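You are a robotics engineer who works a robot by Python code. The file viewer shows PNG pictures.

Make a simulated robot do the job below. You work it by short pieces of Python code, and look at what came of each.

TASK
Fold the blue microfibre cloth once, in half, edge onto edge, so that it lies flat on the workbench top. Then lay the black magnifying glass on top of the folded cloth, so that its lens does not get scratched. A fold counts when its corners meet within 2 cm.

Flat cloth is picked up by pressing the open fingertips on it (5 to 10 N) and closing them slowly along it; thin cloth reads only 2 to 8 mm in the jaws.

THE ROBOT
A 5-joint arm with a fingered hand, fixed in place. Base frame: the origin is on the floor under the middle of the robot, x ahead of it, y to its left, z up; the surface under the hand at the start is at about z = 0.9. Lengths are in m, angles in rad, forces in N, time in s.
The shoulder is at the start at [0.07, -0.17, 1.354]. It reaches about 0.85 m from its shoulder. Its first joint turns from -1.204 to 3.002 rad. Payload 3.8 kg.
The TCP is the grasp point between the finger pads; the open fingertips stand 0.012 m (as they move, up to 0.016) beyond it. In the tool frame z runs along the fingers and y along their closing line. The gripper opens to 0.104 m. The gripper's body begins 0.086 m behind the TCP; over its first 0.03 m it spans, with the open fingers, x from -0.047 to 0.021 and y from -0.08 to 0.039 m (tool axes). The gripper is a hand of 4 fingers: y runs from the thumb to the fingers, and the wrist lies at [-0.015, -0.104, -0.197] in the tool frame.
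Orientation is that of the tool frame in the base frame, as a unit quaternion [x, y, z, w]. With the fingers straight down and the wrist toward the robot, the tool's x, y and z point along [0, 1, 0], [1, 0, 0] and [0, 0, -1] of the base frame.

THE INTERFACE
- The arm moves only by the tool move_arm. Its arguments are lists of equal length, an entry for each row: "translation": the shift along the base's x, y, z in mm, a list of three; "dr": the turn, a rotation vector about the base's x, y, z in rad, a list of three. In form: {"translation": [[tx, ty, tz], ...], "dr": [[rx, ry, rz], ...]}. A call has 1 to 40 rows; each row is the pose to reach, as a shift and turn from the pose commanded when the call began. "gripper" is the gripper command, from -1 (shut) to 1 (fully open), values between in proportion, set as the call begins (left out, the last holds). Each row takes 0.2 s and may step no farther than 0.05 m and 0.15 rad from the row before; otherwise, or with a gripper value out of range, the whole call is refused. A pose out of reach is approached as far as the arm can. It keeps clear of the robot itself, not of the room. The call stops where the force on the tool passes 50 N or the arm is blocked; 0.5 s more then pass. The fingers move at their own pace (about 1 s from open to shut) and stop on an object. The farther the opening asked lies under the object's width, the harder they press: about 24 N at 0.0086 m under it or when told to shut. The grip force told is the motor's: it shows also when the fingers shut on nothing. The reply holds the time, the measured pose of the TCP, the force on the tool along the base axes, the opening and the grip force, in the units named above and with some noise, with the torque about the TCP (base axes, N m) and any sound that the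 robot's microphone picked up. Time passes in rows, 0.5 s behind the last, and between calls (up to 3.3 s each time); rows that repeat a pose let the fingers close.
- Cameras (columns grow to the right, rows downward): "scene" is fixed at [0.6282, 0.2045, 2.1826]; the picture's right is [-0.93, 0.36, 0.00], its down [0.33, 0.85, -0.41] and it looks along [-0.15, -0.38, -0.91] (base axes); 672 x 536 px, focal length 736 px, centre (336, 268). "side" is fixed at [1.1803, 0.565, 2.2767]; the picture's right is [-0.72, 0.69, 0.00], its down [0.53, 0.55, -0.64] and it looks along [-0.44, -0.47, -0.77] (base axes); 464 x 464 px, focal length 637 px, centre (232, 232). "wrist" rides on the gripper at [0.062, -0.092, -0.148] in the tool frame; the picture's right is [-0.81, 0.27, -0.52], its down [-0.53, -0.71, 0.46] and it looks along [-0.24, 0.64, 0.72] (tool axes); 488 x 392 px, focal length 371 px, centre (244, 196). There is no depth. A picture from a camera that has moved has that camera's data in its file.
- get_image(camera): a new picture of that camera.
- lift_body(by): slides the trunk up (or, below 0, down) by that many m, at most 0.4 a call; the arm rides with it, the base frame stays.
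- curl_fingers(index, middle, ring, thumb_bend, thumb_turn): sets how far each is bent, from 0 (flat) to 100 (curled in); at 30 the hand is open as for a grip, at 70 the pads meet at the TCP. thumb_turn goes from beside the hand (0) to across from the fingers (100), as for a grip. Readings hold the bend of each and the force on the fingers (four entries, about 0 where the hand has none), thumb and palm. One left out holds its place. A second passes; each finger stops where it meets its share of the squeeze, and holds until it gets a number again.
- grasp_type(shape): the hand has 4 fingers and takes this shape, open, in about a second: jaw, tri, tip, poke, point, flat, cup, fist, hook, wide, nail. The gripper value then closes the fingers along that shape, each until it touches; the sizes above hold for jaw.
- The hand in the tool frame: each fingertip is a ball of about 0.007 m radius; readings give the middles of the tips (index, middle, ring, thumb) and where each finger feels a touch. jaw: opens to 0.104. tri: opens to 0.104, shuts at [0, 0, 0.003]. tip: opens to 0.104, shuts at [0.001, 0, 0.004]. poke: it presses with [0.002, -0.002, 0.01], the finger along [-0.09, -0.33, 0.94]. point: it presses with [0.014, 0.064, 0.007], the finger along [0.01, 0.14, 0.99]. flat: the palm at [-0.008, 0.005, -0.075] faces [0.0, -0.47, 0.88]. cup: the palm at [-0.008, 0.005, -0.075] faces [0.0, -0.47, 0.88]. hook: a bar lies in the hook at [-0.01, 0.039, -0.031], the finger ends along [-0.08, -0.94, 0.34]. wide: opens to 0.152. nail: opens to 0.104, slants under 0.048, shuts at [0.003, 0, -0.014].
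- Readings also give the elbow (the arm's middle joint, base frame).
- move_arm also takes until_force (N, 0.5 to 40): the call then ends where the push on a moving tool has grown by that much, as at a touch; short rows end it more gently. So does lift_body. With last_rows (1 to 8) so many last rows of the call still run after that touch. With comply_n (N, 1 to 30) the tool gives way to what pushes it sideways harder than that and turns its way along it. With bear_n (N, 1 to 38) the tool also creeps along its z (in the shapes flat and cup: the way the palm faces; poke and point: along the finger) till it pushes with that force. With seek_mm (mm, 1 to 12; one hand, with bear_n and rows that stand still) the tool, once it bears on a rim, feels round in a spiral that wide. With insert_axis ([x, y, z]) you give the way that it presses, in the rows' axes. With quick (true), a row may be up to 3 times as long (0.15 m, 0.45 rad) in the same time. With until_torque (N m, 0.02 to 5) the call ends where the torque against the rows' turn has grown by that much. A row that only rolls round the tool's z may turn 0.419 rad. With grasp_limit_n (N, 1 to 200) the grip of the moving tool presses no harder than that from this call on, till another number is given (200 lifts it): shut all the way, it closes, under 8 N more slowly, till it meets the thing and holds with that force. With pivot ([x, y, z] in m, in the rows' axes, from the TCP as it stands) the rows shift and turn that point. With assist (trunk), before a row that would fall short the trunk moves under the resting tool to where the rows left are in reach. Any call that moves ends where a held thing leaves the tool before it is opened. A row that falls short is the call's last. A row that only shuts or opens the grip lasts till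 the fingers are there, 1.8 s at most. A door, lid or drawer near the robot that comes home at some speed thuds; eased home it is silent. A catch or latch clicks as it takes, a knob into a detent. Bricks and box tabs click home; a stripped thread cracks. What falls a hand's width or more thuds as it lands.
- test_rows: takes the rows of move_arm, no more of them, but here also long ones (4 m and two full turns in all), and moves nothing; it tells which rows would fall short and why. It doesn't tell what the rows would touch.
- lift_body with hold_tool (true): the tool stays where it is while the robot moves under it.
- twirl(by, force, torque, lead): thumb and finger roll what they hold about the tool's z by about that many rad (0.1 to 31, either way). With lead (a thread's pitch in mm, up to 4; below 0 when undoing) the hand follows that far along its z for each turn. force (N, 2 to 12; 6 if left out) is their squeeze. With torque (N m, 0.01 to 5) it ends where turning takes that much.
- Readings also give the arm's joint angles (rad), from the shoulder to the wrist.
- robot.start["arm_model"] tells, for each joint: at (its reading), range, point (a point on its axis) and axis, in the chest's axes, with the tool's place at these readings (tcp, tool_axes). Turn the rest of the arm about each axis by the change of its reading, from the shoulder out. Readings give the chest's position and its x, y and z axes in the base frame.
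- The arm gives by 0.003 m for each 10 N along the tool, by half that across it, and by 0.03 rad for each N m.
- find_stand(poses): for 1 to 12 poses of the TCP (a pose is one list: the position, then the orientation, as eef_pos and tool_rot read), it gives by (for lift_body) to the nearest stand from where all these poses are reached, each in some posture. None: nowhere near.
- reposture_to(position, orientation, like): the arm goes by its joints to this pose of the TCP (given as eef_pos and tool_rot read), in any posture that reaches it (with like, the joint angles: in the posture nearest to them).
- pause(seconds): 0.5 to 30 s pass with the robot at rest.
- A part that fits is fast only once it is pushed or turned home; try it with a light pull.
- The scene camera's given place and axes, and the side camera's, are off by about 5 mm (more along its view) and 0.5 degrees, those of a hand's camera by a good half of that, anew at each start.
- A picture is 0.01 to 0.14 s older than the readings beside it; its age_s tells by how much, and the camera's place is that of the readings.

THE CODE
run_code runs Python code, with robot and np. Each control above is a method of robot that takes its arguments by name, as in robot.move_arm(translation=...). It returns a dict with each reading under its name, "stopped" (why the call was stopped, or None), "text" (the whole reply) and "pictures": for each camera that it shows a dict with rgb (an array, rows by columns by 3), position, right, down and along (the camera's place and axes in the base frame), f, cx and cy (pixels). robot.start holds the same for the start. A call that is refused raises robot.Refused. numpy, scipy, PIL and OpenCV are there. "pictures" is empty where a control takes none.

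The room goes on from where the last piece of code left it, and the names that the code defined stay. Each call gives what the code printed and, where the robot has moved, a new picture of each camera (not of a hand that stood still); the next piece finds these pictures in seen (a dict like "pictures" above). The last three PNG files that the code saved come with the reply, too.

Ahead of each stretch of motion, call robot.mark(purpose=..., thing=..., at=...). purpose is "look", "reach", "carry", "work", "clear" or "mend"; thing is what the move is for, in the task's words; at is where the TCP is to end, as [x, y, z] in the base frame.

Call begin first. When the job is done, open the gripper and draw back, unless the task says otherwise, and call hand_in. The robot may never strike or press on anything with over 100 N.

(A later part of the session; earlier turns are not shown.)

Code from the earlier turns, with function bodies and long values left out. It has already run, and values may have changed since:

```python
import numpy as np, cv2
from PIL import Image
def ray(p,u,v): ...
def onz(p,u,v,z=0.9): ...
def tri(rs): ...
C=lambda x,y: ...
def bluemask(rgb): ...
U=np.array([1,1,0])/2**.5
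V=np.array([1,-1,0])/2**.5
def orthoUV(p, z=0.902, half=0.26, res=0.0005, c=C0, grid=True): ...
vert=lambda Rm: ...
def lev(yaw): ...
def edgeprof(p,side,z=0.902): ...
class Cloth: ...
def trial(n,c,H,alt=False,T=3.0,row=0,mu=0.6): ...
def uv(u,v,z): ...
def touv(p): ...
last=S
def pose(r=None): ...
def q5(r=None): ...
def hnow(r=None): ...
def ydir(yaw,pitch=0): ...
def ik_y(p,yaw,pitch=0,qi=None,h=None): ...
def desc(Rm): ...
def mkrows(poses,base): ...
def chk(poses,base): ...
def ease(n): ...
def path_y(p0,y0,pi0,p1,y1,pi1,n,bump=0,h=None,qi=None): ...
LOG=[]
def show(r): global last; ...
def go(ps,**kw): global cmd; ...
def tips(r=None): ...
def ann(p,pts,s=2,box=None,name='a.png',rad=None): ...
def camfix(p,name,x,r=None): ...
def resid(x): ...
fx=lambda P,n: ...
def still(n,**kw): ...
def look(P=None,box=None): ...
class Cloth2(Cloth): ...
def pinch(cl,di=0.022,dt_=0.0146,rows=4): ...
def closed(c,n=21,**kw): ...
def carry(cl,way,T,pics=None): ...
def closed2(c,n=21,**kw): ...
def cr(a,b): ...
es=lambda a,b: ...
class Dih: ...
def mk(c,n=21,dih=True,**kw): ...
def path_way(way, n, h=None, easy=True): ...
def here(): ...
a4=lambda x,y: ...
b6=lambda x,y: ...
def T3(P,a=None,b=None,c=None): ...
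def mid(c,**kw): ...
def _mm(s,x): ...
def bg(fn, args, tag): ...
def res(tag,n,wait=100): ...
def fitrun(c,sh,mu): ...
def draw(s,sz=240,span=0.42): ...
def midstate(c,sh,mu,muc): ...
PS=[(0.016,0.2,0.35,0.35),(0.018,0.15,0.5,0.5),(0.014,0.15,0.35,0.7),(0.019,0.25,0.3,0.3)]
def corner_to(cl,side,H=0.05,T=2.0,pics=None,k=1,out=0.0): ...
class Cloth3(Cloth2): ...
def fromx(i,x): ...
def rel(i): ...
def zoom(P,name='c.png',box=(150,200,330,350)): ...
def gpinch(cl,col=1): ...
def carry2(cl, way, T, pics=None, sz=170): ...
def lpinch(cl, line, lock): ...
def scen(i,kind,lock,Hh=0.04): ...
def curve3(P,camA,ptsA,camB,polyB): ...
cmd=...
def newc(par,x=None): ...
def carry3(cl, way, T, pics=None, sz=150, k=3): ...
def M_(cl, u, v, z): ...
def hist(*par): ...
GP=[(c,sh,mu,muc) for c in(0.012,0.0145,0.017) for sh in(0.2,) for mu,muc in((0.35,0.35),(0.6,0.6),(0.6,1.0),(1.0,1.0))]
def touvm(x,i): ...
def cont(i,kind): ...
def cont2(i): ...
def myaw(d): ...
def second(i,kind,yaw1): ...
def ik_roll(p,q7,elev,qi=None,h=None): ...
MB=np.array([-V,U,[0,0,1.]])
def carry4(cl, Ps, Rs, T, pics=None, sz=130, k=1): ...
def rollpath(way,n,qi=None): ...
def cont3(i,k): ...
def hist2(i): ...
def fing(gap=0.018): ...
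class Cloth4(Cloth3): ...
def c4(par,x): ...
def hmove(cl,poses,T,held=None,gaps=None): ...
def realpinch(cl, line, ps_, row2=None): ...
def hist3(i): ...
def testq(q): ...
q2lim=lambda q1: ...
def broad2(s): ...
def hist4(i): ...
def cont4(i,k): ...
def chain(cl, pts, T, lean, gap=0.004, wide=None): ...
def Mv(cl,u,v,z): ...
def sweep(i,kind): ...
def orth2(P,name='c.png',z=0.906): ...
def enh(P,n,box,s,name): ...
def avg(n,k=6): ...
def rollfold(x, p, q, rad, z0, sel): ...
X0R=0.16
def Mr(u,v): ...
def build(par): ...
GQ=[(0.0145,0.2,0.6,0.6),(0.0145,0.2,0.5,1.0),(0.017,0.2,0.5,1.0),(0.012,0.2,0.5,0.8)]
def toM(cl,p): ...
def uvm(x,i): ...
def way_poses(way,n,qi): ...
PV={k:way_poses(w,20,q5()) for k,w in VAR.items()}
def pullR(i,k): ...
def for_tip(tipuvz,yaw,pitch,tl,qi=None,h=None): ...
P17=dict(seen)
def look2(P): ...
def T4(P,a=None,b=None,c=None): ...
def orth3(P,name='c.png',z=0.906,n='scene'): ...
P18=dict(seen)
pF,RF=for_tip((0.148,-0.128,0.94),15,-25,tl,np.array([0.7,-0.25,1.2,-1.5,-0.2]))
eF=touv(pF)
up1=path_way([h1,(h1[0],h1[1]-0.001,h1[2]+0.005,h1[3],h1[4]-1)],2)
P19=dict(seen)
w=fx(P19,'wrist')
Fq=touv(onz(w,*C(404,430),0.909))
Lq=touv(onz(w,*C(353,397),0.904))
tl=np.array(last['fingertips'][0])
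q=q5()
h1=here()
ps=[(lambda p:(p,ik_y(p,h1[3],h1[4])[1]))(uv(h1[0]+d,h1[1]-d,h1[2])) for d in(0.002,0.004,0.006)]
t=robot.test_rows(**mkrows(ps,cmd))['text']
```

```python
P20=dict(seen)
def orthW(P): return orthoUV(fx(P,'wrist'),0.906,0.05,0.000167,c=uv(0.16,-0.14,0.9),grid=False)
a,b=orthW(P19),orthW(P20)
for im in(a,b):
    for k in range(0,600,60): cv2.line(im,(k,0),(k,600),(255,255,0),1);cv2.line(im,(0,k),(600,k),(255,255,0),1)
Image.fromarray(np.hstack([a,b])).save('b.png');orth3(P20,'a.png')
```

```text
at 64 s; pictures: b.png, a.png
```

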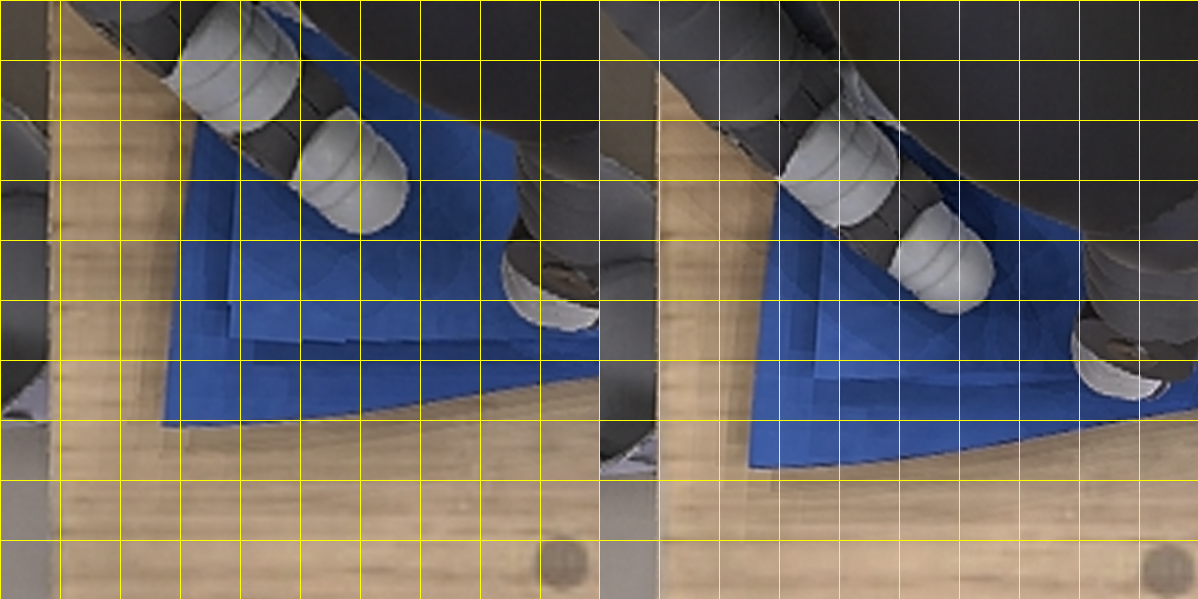

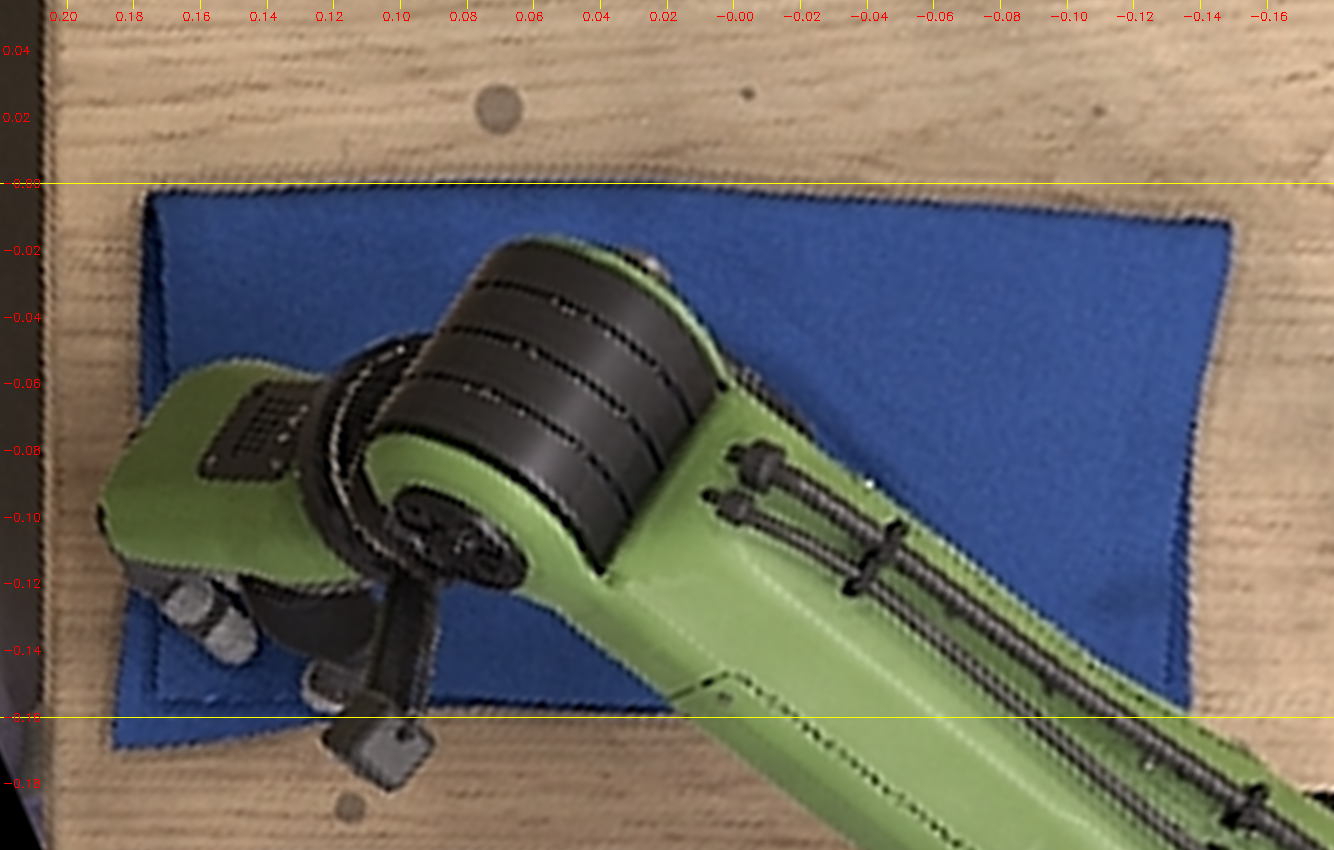

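```python
w=fx(P18,'wrist')
for px in[(180,78),(168,70),(155,68),(140,75),(120,90),(95,103),(50,111),(5,116)]:
    o_,d_=ray(w,*C(*px));t=(0.166-touv(o_)[0])/(d_@U);print(px,touv(o_+t*d_))
P20={n:avg(n) for n in('scene','side','wrist')}
ann(fx(P20,'side'),[],14,(180,335,265,365),'a.png');ann(fx(P20,'scene'),[],10,(215,450,320,520),'b.png');ann(fx(P17,'side'),[],14,(180,335,265,365),'c.png')
```

```text
(180, 78) [0.166  0.0001 0.9124]
(168, 70) [ 0.166  -0.0066  0.9173]
(155, 68) [ 0.166  -0.0137  0.9193]
(140, 75) [ 0.166  -0.0221  0.9172]
(120, 90) [ 0.166  -0.0331  0.9119]
(95, 103) [ 0.166  -0.0463  0.908 ]
(50, 111) [ 0.166  -0.0675  0.9083]
(5, 116) [ 0.166  -0.0868  0.9098]
at 64 s; pictures: a.png, b.png, c.png
```

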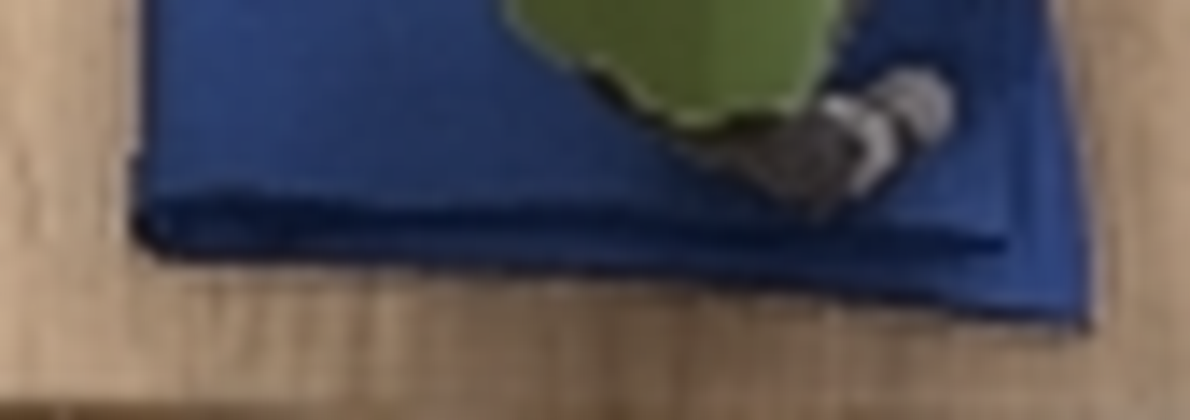

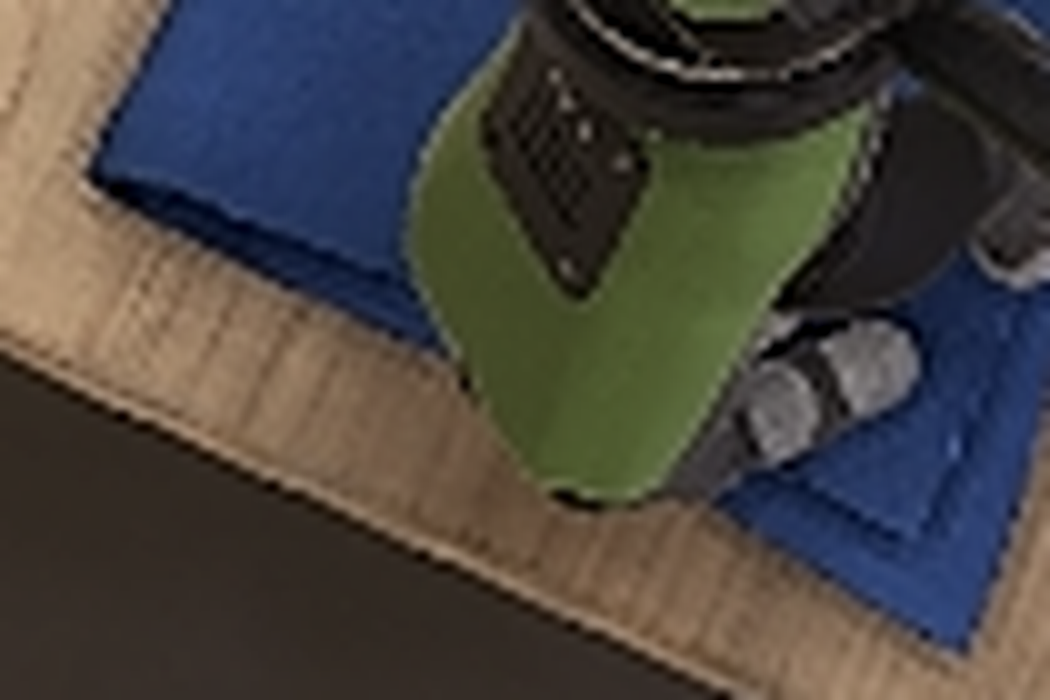

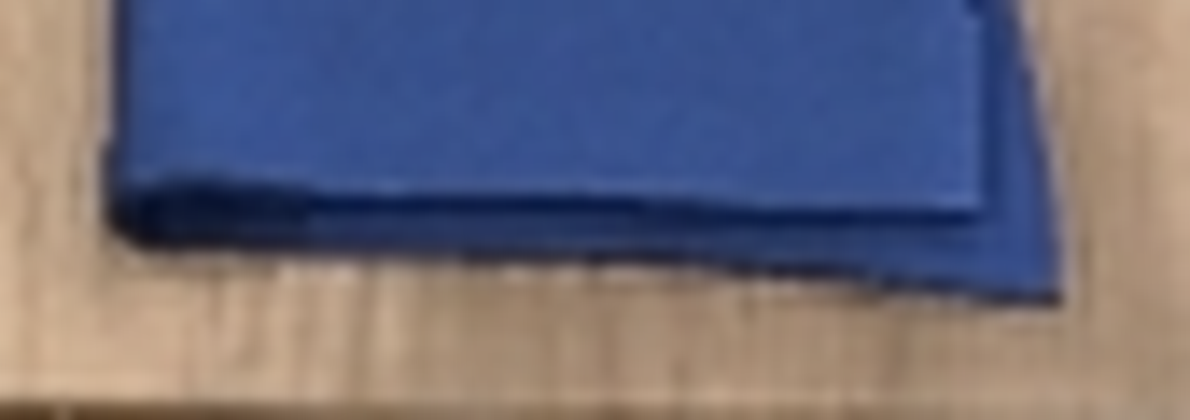

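```python
import inspect
print(here(), q5(), hnow())
print(last['text'])
```

```text
[np.float64(0.1405624204598), np.float64(-0.14141094859722375), np.float64(0.9221), np.float64(15.267930342318628), np.float64(-25.46576060917736)] [ 0.761 -0.251  0.915 -1.496 -0.009] -0.00039999999999995595
time_s: 63.8
eef_pos: [0.5966, 0.0187, 0.9242]
tool_rot: [0.605, 0.759, -0.115, -0.209]
force: [-0.1, 0.5, 1.6]
torque: [0.03, 0.02, 0.0]
grip_width: 0.0202
finger_force: 0.2
shape: tip
bend: [62.0, 93.0, 95.0, 62.0, 100.0]
finger forces: [0.0, 0.0, 0.1, 0.0, 0.1, 0.0]
fingertips: [[-0.0001, 0.017, 0.0039], [-0.0091, -0.0045, -0.0471], [-0.0249, -0.0074, -0.0559], [-0.0001, -0.0184, 0.0031]]
joint angles: [0.761, -0.251, 0.0, 0.915, 0.0, -1.496, -0.009]
elbow: [0.3143, -0.0846, 1.1358]
joints allow a turn about the tool's z of: [0.0, 0.0]
trunk travel left (down, up): [-0.806, 0.134]
chest position: [-0.0014, -0.0011, 1.3532]
chest axes: [[1.0, -0.0001, 0.0001], [0.0001, 1.0, 0.0001], [-0.0001, -0.0001, 1.0]]
at 64 s; pictures: none, as the robot has not moved
```

```python
P={n:avg(n) for n in ['scene','side','wrist']}
ann(fx(P,'scene'),[],2,None,'a.png');ann(fx(P,'side'),[],2,None,'b.png');ann(fx(P,'wrist'),[],2,None,'c.png')
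```

```text
at 64 s; pictures: a.png, b.png, c.png
```

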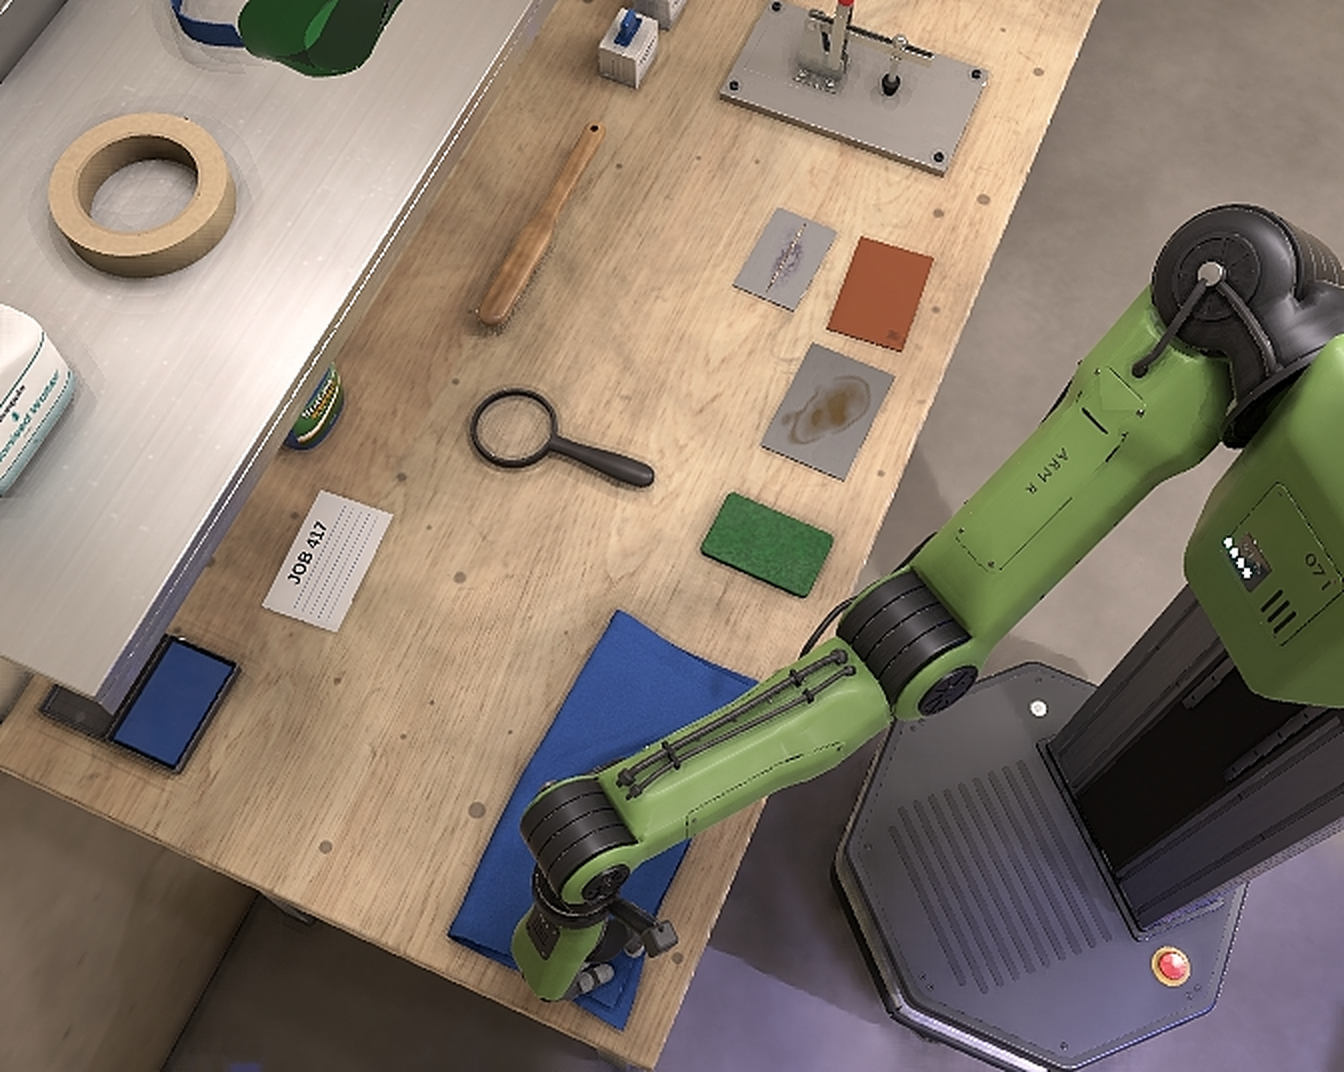

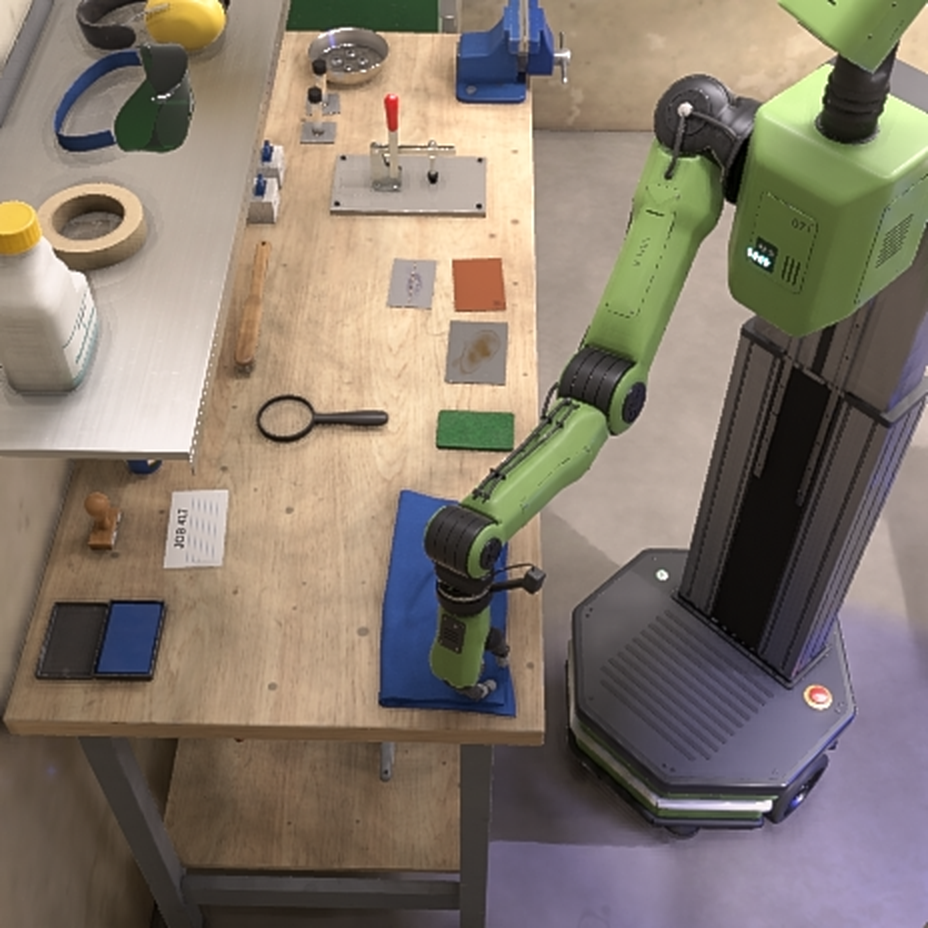

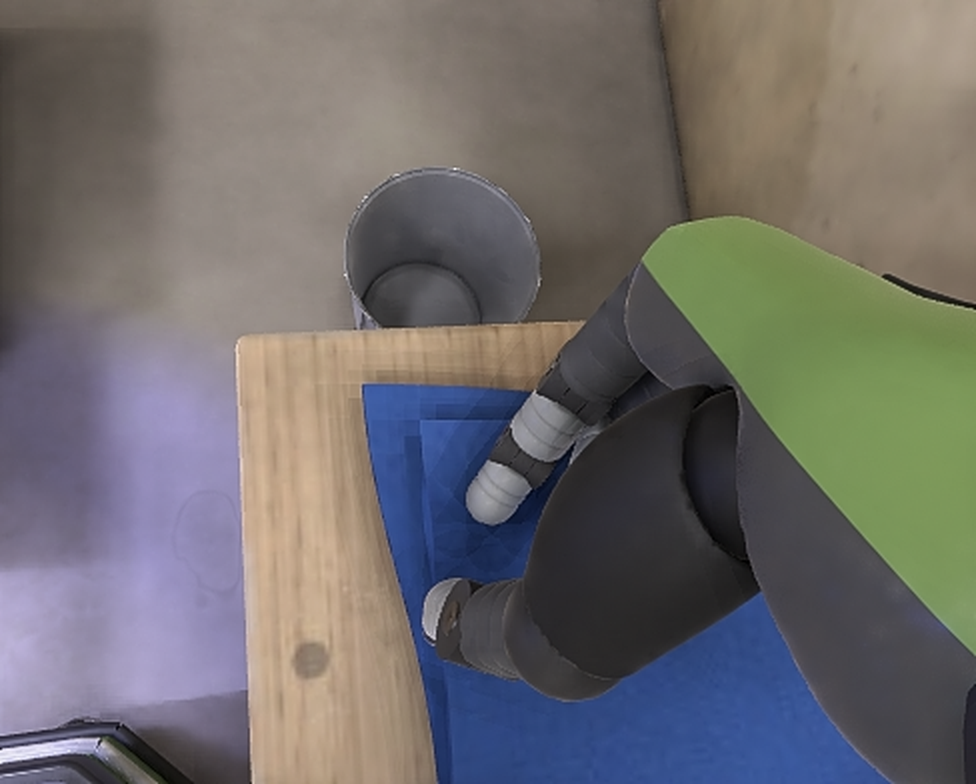

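```python
import time
P={n:avg(n,12) for n in ['scene','side','wrist']}
def gam(im,g=0.6): return (255*(im.astype(float)/255)**g).astype(np.uint8)
Image.fromarray(gam(ann(fx(P,'scene'),[],9,(215,430,335,525),None))).save('a.png')
Image.fromarray(gam(ann(fx(P,'side'),[],13,(182,320,268,368),None))).save('b.png')
zoom(P,'c.png',(165,175,300,392))
```

```text
at 64 s; pictures: a.png, b.png, c.png
```

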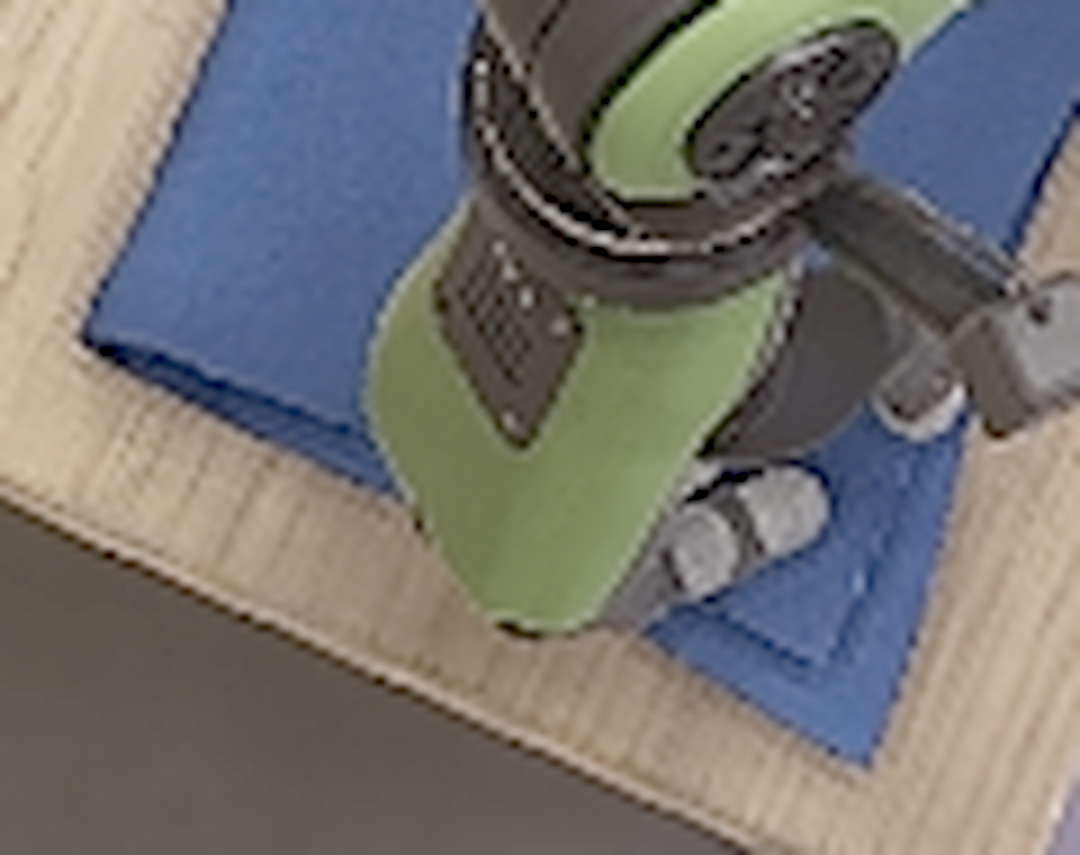

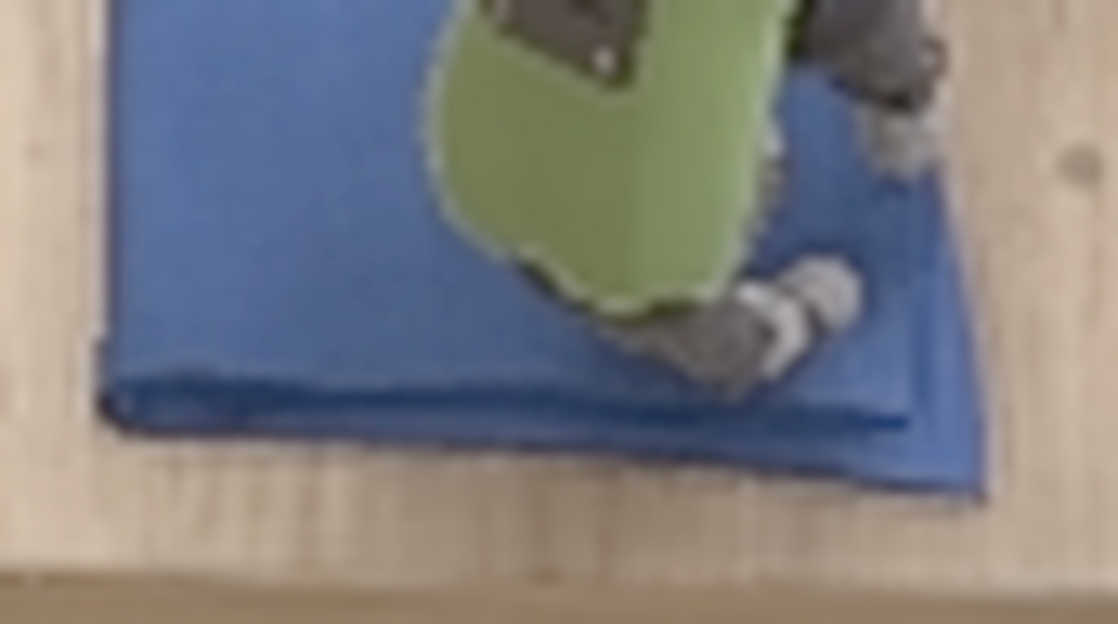

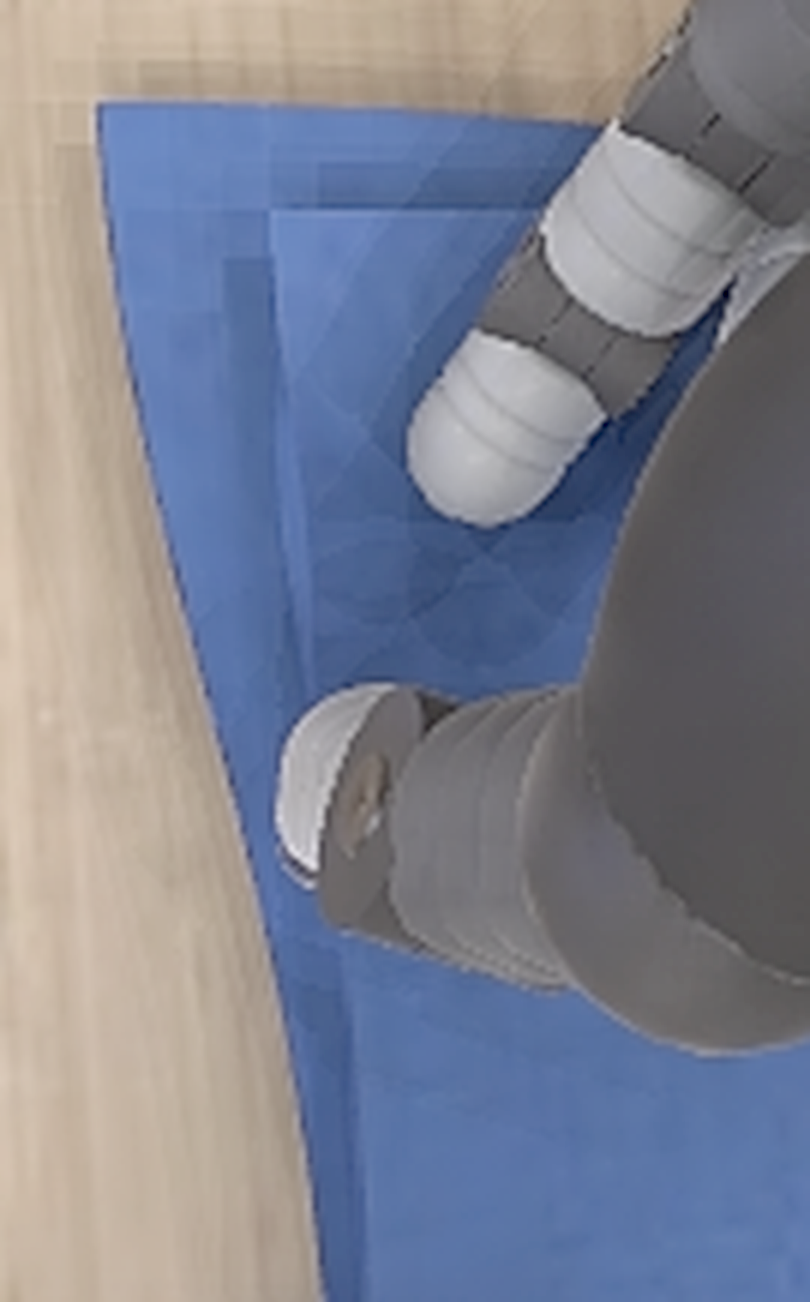

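```python
def R3(a=None,b=None,c=None):
    rs=[]
    if a: rs.append(ray(fx(P,'scene'),215+a[0]/9,430+a[1]/9))
    if b: rs.append(ray(fx(P,'side'),182+b[0]/13,320+b[1]/13))
    if c: rs.append(ray(fx(P,'wrist'),165+c[0]/6,175+c[1]/6))
    X,e=tri(rs); return touv(X),e
print('L',R3((868,770),(987,500),(97,101)))
print('F',R3((826,660),(909,420),(272,210)))
print('L sw',R3((868,770),None,(97,101)),R3(None,(987,500),(97,101)))
print('F sw',R3((826,660),None,(272,210)),R3(None,(909,420),(272,210)))
for z in [0.903,0.906,0.909,0.912]:
    print(z,[np.round(touv(onz(fx(P,n),*p,z))[:2],4) for n,p in [('wrist',(165+272/6,175+210/6)),('scene',(215+826/9,430+660/9)),('side',(182+909/13,320+420/13))]],[np.round(touv(onz(fx(P,n),*p,z))[:2],4) for n,p in [('wrist',(165+97/6,175+101/6)),('scene',(215+868/9,430+770/9)),('side',(182+987/13,320+500/13))]])
```

```text
L (array([ 0.1861, -0.1685,  0.9009]), [0.0007, 0.0001, 0.0008])
F (array([ 0.1732, -0.1539,  0.9079]), [0.0014, 0.0005, 0.0011])
L sw (array([ 0.186 , -0.1685,  0.9019]), [0.0007, 0.0007]) (array([ 0.1862, -0.1682,  0.9011]), [0.0004, 0.0004])
F sw (array([ 0.1727, -0.1547,  0.9165]), [0.0006, 0.0006]) (array([ 0.1739, -0.1536,  0.9083]), [0.0004, 0.0004])
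0.903 [array([ 0.1746, -0.1525]), array([ 0.1716, -0.1543]), array([ 0.171 , -0.1541])] [array([ 0.1858, -0.1679]), array([ 0.186 , -0.1693]), array([ 0.1873, -0.1685])]
0.906 [array([ 0.1742, -0.1529]), array([ 0.1718, -0.1545]), array([ 0.1727, -0.154 ])] [array([ 0.1852, -0.168 ]), array([ 0.1862, -0.1695]), array([ 0.189 , -0.1684])]
0.909 [array([ 0.1737, -0.1532]), array([ 0.1721, -0.1548]), array([ 0.1744, -0.154 ])] [array([ 0.1846, -0.1681]), array([ 0.1865, -0.1697]), array([ 0.1906, -0.1683])]
0.912 [array([ 0.1733, -0.1536]), array([ 0.1724, -0.155 ]), array([ 0.1761, -0.1539])] [array([ 0.184 , -0.1683]), array([ 0.1867, -0.1699]), array([ 0.1922, -0.1682])]
at 64 s; pictures: none, as the robot has not moved
```

```python
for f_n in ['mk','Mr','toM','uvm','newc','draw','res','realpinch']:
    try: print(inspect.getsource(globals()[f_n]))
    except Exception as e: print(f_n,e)
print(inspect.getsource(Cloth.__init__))
print(PS,PV,GP,GQ,X0R,MB)
import shutil,os
print(shutil.which('gcc'),shutil.which('cc'),os.cpu_count())
for m_ in ['mujoco','numba','torch']:
    try: __import__(m_);print(m_,'ok')
    except Exception as e: print(m_,'no')
```

```text
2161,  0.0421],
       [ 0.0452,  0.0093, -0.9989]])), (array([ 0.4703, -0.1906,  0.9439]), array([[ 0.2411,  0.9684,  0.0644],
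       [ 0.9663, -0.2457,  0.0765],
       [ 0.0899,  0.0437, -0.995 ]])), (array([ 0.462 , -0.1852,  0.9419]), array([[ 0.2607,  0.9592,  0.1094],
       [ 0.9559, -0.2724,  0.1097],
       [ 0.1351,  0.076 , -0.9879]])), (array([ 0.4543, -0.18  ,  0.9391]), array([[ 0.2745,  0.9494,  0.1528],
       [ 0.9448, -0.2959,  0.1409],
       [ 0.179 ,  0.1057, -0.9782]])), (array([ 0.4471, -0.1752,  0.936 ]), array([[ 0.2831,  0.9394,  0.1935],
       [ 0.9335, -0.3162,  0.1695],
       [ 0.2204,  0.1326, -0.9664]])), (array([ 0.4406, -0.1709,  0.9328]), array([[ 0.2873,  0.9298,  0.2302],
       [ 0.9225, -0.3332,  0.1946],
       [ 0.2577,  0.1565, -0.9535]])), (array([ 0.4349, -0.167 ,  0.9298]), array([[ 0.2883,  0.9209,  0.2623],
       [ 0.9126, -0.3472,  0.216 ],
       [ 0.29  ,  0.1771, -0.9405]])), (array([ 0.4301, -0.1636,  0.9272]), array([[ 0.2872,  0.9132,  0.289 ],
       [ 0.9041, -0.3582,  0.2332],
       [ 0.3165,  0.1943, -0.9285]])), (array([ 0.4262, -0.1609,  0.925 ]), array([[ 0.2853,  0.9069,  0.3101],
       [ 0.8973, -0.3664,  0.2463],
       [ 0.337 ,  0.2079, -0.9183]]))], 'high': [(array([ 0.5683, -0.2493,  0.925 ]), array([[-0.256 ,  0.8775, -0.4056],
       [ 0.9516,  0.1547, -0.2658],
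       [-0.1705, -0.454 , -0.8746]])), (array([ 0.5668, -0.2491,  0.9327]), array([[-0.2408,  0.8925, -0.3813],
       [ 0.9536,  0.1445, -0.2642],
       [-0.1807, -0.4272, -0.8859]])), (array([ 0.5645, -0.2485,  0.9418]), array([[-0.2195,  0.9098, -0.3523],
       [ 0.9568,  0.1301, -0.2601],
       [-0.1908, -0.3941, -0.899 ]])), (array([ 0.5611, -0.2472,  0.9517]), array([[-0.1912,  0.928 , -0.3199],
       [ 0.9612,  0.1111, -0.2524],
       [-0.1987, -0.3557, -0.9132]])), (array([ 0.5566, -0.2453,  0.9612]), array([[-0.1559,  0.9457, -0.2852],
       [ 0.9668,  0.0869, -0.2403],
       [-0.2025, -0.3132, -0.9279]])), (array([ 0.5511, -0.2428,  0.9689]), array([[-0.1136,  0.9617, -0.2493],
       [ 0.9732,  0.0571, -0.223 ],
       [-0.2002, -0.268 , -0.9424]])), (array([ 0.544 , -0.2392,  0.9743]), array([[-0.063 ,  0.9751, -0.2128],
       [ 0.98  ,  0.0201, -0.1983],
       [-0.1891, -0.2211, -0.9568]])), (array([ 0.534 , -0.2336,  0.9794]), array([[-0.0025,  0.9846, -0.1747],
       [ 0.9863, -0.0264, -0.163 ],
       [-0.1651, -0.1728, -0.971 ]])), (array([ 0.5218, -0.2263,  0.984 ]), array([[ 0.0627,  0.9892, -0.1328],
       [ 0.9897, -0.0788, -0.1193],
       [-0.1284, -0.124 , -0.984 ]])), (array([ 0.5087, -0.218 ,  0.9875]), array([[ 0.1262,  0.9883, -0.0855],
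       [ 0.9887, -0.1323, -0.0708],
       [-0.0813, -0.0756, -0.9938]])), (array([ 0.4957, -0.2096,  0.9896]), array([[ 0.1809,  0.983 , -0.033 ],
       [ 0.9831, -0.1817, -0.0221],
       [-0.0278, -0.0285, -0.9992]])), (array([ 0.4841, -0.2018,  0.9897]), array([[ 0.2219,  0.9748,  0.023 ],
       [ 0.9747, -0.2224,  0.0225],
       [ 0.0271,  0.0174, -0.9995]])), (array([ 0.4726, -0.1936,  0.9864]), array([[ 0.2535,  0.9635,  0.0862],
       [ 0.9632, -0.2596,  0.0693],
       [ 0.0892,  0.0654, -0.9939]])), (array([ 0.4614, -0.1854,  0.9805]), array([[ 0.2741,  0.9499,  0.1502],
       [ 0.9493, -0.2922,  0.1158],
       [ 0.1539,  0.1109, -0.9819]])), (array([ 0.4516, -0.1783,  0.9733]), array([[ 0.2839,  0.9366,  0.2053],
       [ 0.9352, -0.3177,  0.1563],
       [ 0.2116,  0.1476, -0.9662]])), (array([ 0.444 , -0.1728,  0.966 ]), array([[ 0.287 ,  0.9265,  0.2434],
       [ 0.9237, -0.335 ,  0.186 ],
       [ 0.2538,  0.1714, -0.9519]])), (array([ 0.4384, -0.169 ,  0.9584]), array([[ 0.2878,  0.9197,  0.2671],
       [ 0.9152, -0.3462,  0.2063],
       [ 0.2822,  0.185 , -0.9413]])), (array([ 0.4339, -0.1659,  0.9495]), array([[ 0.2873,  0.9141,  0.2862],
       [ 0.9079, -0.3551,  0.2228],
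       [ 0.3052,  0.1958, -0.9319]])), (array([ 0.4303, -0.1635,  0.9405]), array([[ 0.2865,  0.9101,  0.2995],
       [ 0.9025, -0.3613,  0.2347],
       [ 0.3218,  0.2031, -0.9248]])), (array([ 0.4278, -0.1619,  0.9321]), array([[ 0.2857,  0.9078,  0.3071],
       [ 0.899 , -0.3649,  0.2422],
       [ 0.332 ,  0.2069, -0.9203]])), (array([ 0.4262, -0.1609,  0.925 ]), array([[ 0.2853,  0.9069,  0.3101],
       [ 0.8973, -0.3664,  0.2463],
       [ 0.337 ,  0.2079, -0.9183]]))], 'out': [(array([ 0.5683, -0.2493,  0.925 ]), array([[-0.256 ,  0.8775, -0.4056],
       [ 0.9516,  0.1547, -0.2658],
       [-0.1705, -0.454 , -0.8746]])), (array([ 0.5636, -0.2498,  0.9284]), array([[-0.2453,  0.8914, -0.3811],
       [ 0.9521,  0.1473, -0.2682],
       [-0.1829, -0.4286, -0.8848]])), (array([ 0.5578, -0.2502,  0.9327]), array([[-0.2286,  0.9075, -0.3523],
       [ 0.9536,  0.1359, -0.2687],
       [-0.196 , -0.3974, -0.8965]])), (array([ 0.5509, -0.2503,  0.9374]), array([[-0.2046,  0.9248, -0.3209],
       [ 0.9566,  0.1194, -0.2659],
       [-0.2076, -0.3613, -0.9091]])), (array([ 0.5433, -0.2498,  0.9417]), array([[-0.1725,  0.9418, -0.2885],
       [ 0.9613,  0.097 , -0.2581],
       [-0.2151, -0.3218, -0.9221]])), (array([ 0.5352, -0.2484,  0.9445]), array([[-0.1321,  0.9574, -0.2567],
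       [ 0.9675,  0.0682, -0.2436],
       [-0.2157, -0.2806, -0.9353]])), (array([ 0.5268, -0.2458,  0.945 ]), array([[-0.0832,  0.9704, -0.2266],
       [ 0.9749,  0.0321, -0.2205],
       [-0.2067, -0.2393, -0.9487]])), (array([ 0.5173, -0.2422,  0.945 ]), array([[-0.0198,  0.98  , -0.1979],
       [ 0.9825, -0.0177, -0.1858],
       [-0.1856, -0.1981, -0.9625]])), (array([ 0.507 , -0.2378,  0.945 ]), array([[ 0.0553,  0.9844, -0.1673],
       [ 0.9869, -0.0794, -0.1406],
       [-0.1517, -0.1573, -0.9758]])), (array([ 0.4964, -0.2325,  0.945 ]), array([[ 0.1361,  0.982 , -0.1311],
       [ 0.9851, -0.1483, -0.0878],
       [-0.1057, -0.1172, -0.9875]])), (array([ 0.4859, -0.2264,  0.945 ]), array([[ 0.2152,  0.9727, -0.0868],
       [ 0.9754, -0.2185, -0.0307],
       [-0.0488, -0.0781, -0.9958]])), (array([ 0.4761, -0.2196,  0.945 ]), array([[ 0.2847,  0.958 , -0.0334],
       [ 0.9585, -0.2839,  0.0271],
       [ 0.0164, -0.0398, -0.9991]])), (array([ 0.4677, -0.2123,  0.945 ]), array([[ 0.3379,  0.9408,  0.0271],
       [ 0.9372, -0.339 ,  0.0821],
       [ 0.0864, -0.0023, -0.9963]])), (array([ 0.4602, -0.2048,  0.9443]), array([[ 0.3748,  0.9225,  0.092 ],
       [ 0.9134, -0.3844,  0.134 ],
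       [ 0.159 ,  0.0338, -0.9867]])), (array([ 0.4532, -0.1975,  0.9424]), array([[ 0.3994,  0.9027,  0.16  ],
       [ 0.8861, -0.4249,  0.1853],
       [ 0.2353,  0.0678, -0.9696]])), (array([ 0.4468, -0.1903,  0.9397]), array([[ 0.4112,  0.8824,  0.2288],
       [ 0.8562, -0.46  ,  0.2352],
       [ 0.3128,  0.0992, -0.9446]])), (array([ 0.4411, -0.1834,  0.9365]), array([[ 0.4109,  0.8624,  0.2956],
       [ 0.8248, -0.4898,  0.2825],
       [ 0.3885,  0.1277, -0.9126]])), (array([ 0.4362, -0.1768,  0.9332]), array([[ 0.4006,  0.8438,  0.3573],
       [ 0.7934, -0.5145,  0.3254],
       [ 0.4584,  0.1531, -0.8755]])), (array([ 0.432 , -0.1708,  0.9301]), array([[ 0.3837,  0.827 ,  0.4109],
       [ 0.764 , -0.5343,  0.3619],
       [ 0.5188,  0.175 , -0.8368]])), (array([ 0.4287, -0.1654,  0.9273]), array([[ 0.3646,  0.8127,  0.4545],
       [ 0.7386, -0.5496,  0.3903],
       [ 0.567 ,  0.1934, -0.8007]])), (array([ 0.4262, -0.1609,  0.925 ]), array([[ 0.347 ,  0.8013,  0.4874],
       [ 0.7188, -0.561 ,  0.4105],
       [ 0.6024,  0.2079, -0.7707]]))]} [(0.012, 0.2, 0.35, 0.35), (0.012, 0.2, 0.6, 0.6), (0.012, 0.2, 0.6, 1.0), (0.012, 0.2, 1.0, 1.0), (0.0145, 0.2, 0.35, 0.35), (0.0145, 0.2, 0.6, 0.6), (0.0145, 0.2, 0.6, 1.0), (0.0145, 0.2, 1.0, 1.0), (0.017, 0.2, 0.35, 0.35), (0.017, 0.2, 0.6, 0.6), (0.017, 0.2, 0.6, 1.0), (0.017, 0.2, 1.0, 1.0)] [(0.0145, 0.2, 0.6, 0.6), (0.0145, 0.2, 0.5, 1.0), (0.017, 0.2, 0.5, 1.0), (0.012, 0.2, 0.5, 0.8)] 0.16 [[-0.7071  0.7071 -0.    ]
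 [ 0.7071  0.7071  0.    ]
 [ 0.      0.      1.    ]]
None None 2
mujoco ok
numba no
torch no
at 64 s; pictures: none, as the robot has not moved
```

```python
p_,R_=pose()
for a,b,c in [((790,505),(825,292),(482,450)),((700,550),(765,325),(645,228)),((640,595),(735,362),(760,40))]:
    X,e=R3(a,b,c);print(X,e,np.round(R_.T@(uv(*X)-p_),4))
print(touv(tips()[0]))
# all logged index/thumb tips vs bend in the tip shape
seenb={}
for r in LOG:
    if r.get('shape')=='tip': seenb[(round(r['bend'][0]),round(r['bend'][3]))]=(r['fingertips'][0],r['fingertips'][3])
for k in sorted(seenb): print(k,seenb[k])
```

```text
[ 0.1506 -0.1377  0.9144] [0.0002, 0.0005, 0.0005] [0.0013 0.0146 0.0043]
[ 0.1667 -0.1266  0.931 ] [0.0013, 0.0008, 0.0014] [ 0.0043  0.0251 -0.019 ]
[ 0.1798 -0.1204  0.9424] [0.0022, 0.0021, 0.0029] [ 0.0086  0.0332 -0.0349]
[ 0.1518 -0.1353  0.9135]
(31, 30) ([0.0009, 0.0578, 0.0028], [-0.0005, -0.0588, 0.0023])
(51, 52) ([-0.0001, 0.0308, 0.0041], [-0.0006, -0.0322, 0.0034])
(51, 54) ([0.0002, 0.0302, 0.0038], [0.0002, -0.0314, 0.0034])
(52, 51) ([-0.0004, 0.0303, 0.0047], [0.0008, -0.03, 0.0034])
(52, 52) ([-0.0004, 0.0303, 0.0047], [0.0008, -0.03, 0.0034])
(57, 58) ([0.0, 0.0233, 0.0031], [0.0004, -0.0238, 0.0032])
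(58, 57) ([0.0005, 0.0207, 0.004], [0.0004, -0.0238, 0.0032])
(59, 60) ([0.0001, 0.0195, 0.0043], [0.0002, -0.0203, 0.0028])
(62, 62) ([-0.0001, 0.017, 0.0039], [-0.0001, -0.0184, 0.0031])
(67, 61) ([0.0004, 0.0122, 0.0023], [0.0001, -0.0135, 0.0012])
(67, 70) ([0.0021, 0.0053, 0.0043], [-0.0006, -0.0099, 0.0041])
(68, 70) ([0.0013, 0.005, 0.0028], [0.0001, -0.011, 0.004])
(68, 71) ([0.001, 0.0085, 0.004], [0.0007, -0.007, 0.0026])
(69, 67) ([0.0007, 0.0092, 0.0025], [0.0011, -0.0084, 0.0019])
(70, 61) ([0.0008, 0.0097, 0.0021], [0.0016, -0.0158, 0.0013])
(70, 64) ([0.0009, 0.0085, 0.0025], [0.0006, -0.0097, 0.0013])
(70, 65) ([0.0021, 0.007, 0.0027], [0.001, -0.0113, 0.0014])
(70, 67) ([0.0007, 0.0092, 0.0025], [0.0011, -0.0084, 0.0019])
(71, 64) ([0.0018, 0.0076, 0.0022], [0.0016, -0.0115, 0.001])
(71, 65) ([0.0021, 0.0072, 0.002], [0.0019, -0.0124, 0.0026])
(71, 67) ([0.0018, 0.0031, 0.002], [0.0009, -0.0071, 0.0012])
at 64 s; pictures: none, as the robot has not moved
```

```python
def toM2(p): t=touv(p);return np.array([0.16-(t[1]+0.164),t[0]-0.012,t[2]-0.903])
def uv2(x): return np.round(np.c_[x[:,1]+0.012,0.16-x[:,0]-0.164,x[:,2]+0.903],4)
def fing2(gi=0.017,gt=0.03):
    I=[[0.001,gi,0.004,0.007],[0.0015,gi+0.0025,-0.002,0.007],[0.002,gi+0.005,-0.008,0.007],[0.003,gi+0.0075,-0.014,0.007],[0.004,gi+0.010,-0.020,0.0075],[0.005,gi+0.0135,-0.027,0.0075],[0.006,gi+0.017,-0.035,0.008]]
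    T=[[0.0,-gt,0.003,0.0075],[0.0,-gt-0.008,-0.003,0.008],[0.0,-gt-0.016,-0.009,0.009]]
    return np.array(I+T)
fing=lambda gap=0.018: fing2()
def build2(par):
    cl=mk(par[0]);x=cl.x0.copy()
    x,m=rollfold(x,np.array([-0.0075,0.16]),np.array([0.002,-0.16]),0.004,0,(np.ones(len(x),bool),np.array([-1.,0])))
    cl=c4(par,x);cl.step(0.15,damp=60);cl.step(0.8,damp=8);return cl.x
PARS=[(0.0145,0.2,0.5,1.0),(0.017,0.2,0.5,1.0),(0.012,0.2,0.5,0.8),(0.02,0.2,0.5,0.8)]
pr=bg(build2,[(p,) for p in PARS],'b2');XB=res('b2',4)
for x in XB:
    if isinstance(x,str) or x is None: print(x);continue
    e=uv2(x[20::21]);print('F',e[0],'L',e[-1],'R',uv2(x[[0]]),'N',uv2(x[[420]]));print(e[5:13,1:].tolist())
```

```text
F [ 0.1819 -0.1381  0.905 ] L [ 0.173  -0.1612  0.903 ] R [[-0.1374 -0.1642  0.9059]] N [[-0.1472 -0.1632  0.903 ]]
[[-0.0585, 0.9056], [-0.0426, 0.9057], [-0.0267, 0.9059], [-0.0138, 0.9154], [0.0018, 0.9188], [-0.0011, 0.9031], [-0.0171, 0.903], [-0.0331, 0.903]]
F [ 0.1819 -0.1384  0.9051] L [ 0.173  -0.1613  0.903 ] R [[-0.1375 -0.1643  0.9059]] N [[-0.1472 -0.1631  0.903 ]]
[[-0.0588, 0.9057], [-0.0428, 0.9055], [-0.0269, 0.9062], [-0.0143, 0.916], [0.0014, 0.9188], [-0.0011, 0.903], [-0.0171, 0.903], [-0.0331, 0.903]]
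F [ 0.182  -0.1379  0.9048] L [ 0.1731 -0.1611  0.903 ] R [[-0.1374 -0.1641  0.9059]] N [[-0.1472 -0.1632  0.903 ]]
[[-0.0585, 0.9054], [-0.0426, 0.9059], [-0.0266, 0.9059], [-0.0109, 0.9085], [0.0013, 0.9188], [-0.001, 0.903], [-0.017, 0.903], [-0.0331, 0.903]]
F [ 0.1817 -0.1394  0.9047] L [ 0.173  -0.1613  0.903 ] R [[-0.1376 -0.1642  0.9059]] N [[-0.1472 -0.1631  0.903 ]]
[[-0.0597, 0.9057], [-0.0438, 0.9057], [-0.0287, 0.9108], [-0.0153, 0.9195], [0.0007, 0.9189], [-0.0012, 0.903], [-0.0172, 0.903], [-0.0332, 0.903]]
at 64 s; pictures: none, as the robot has not moved
```

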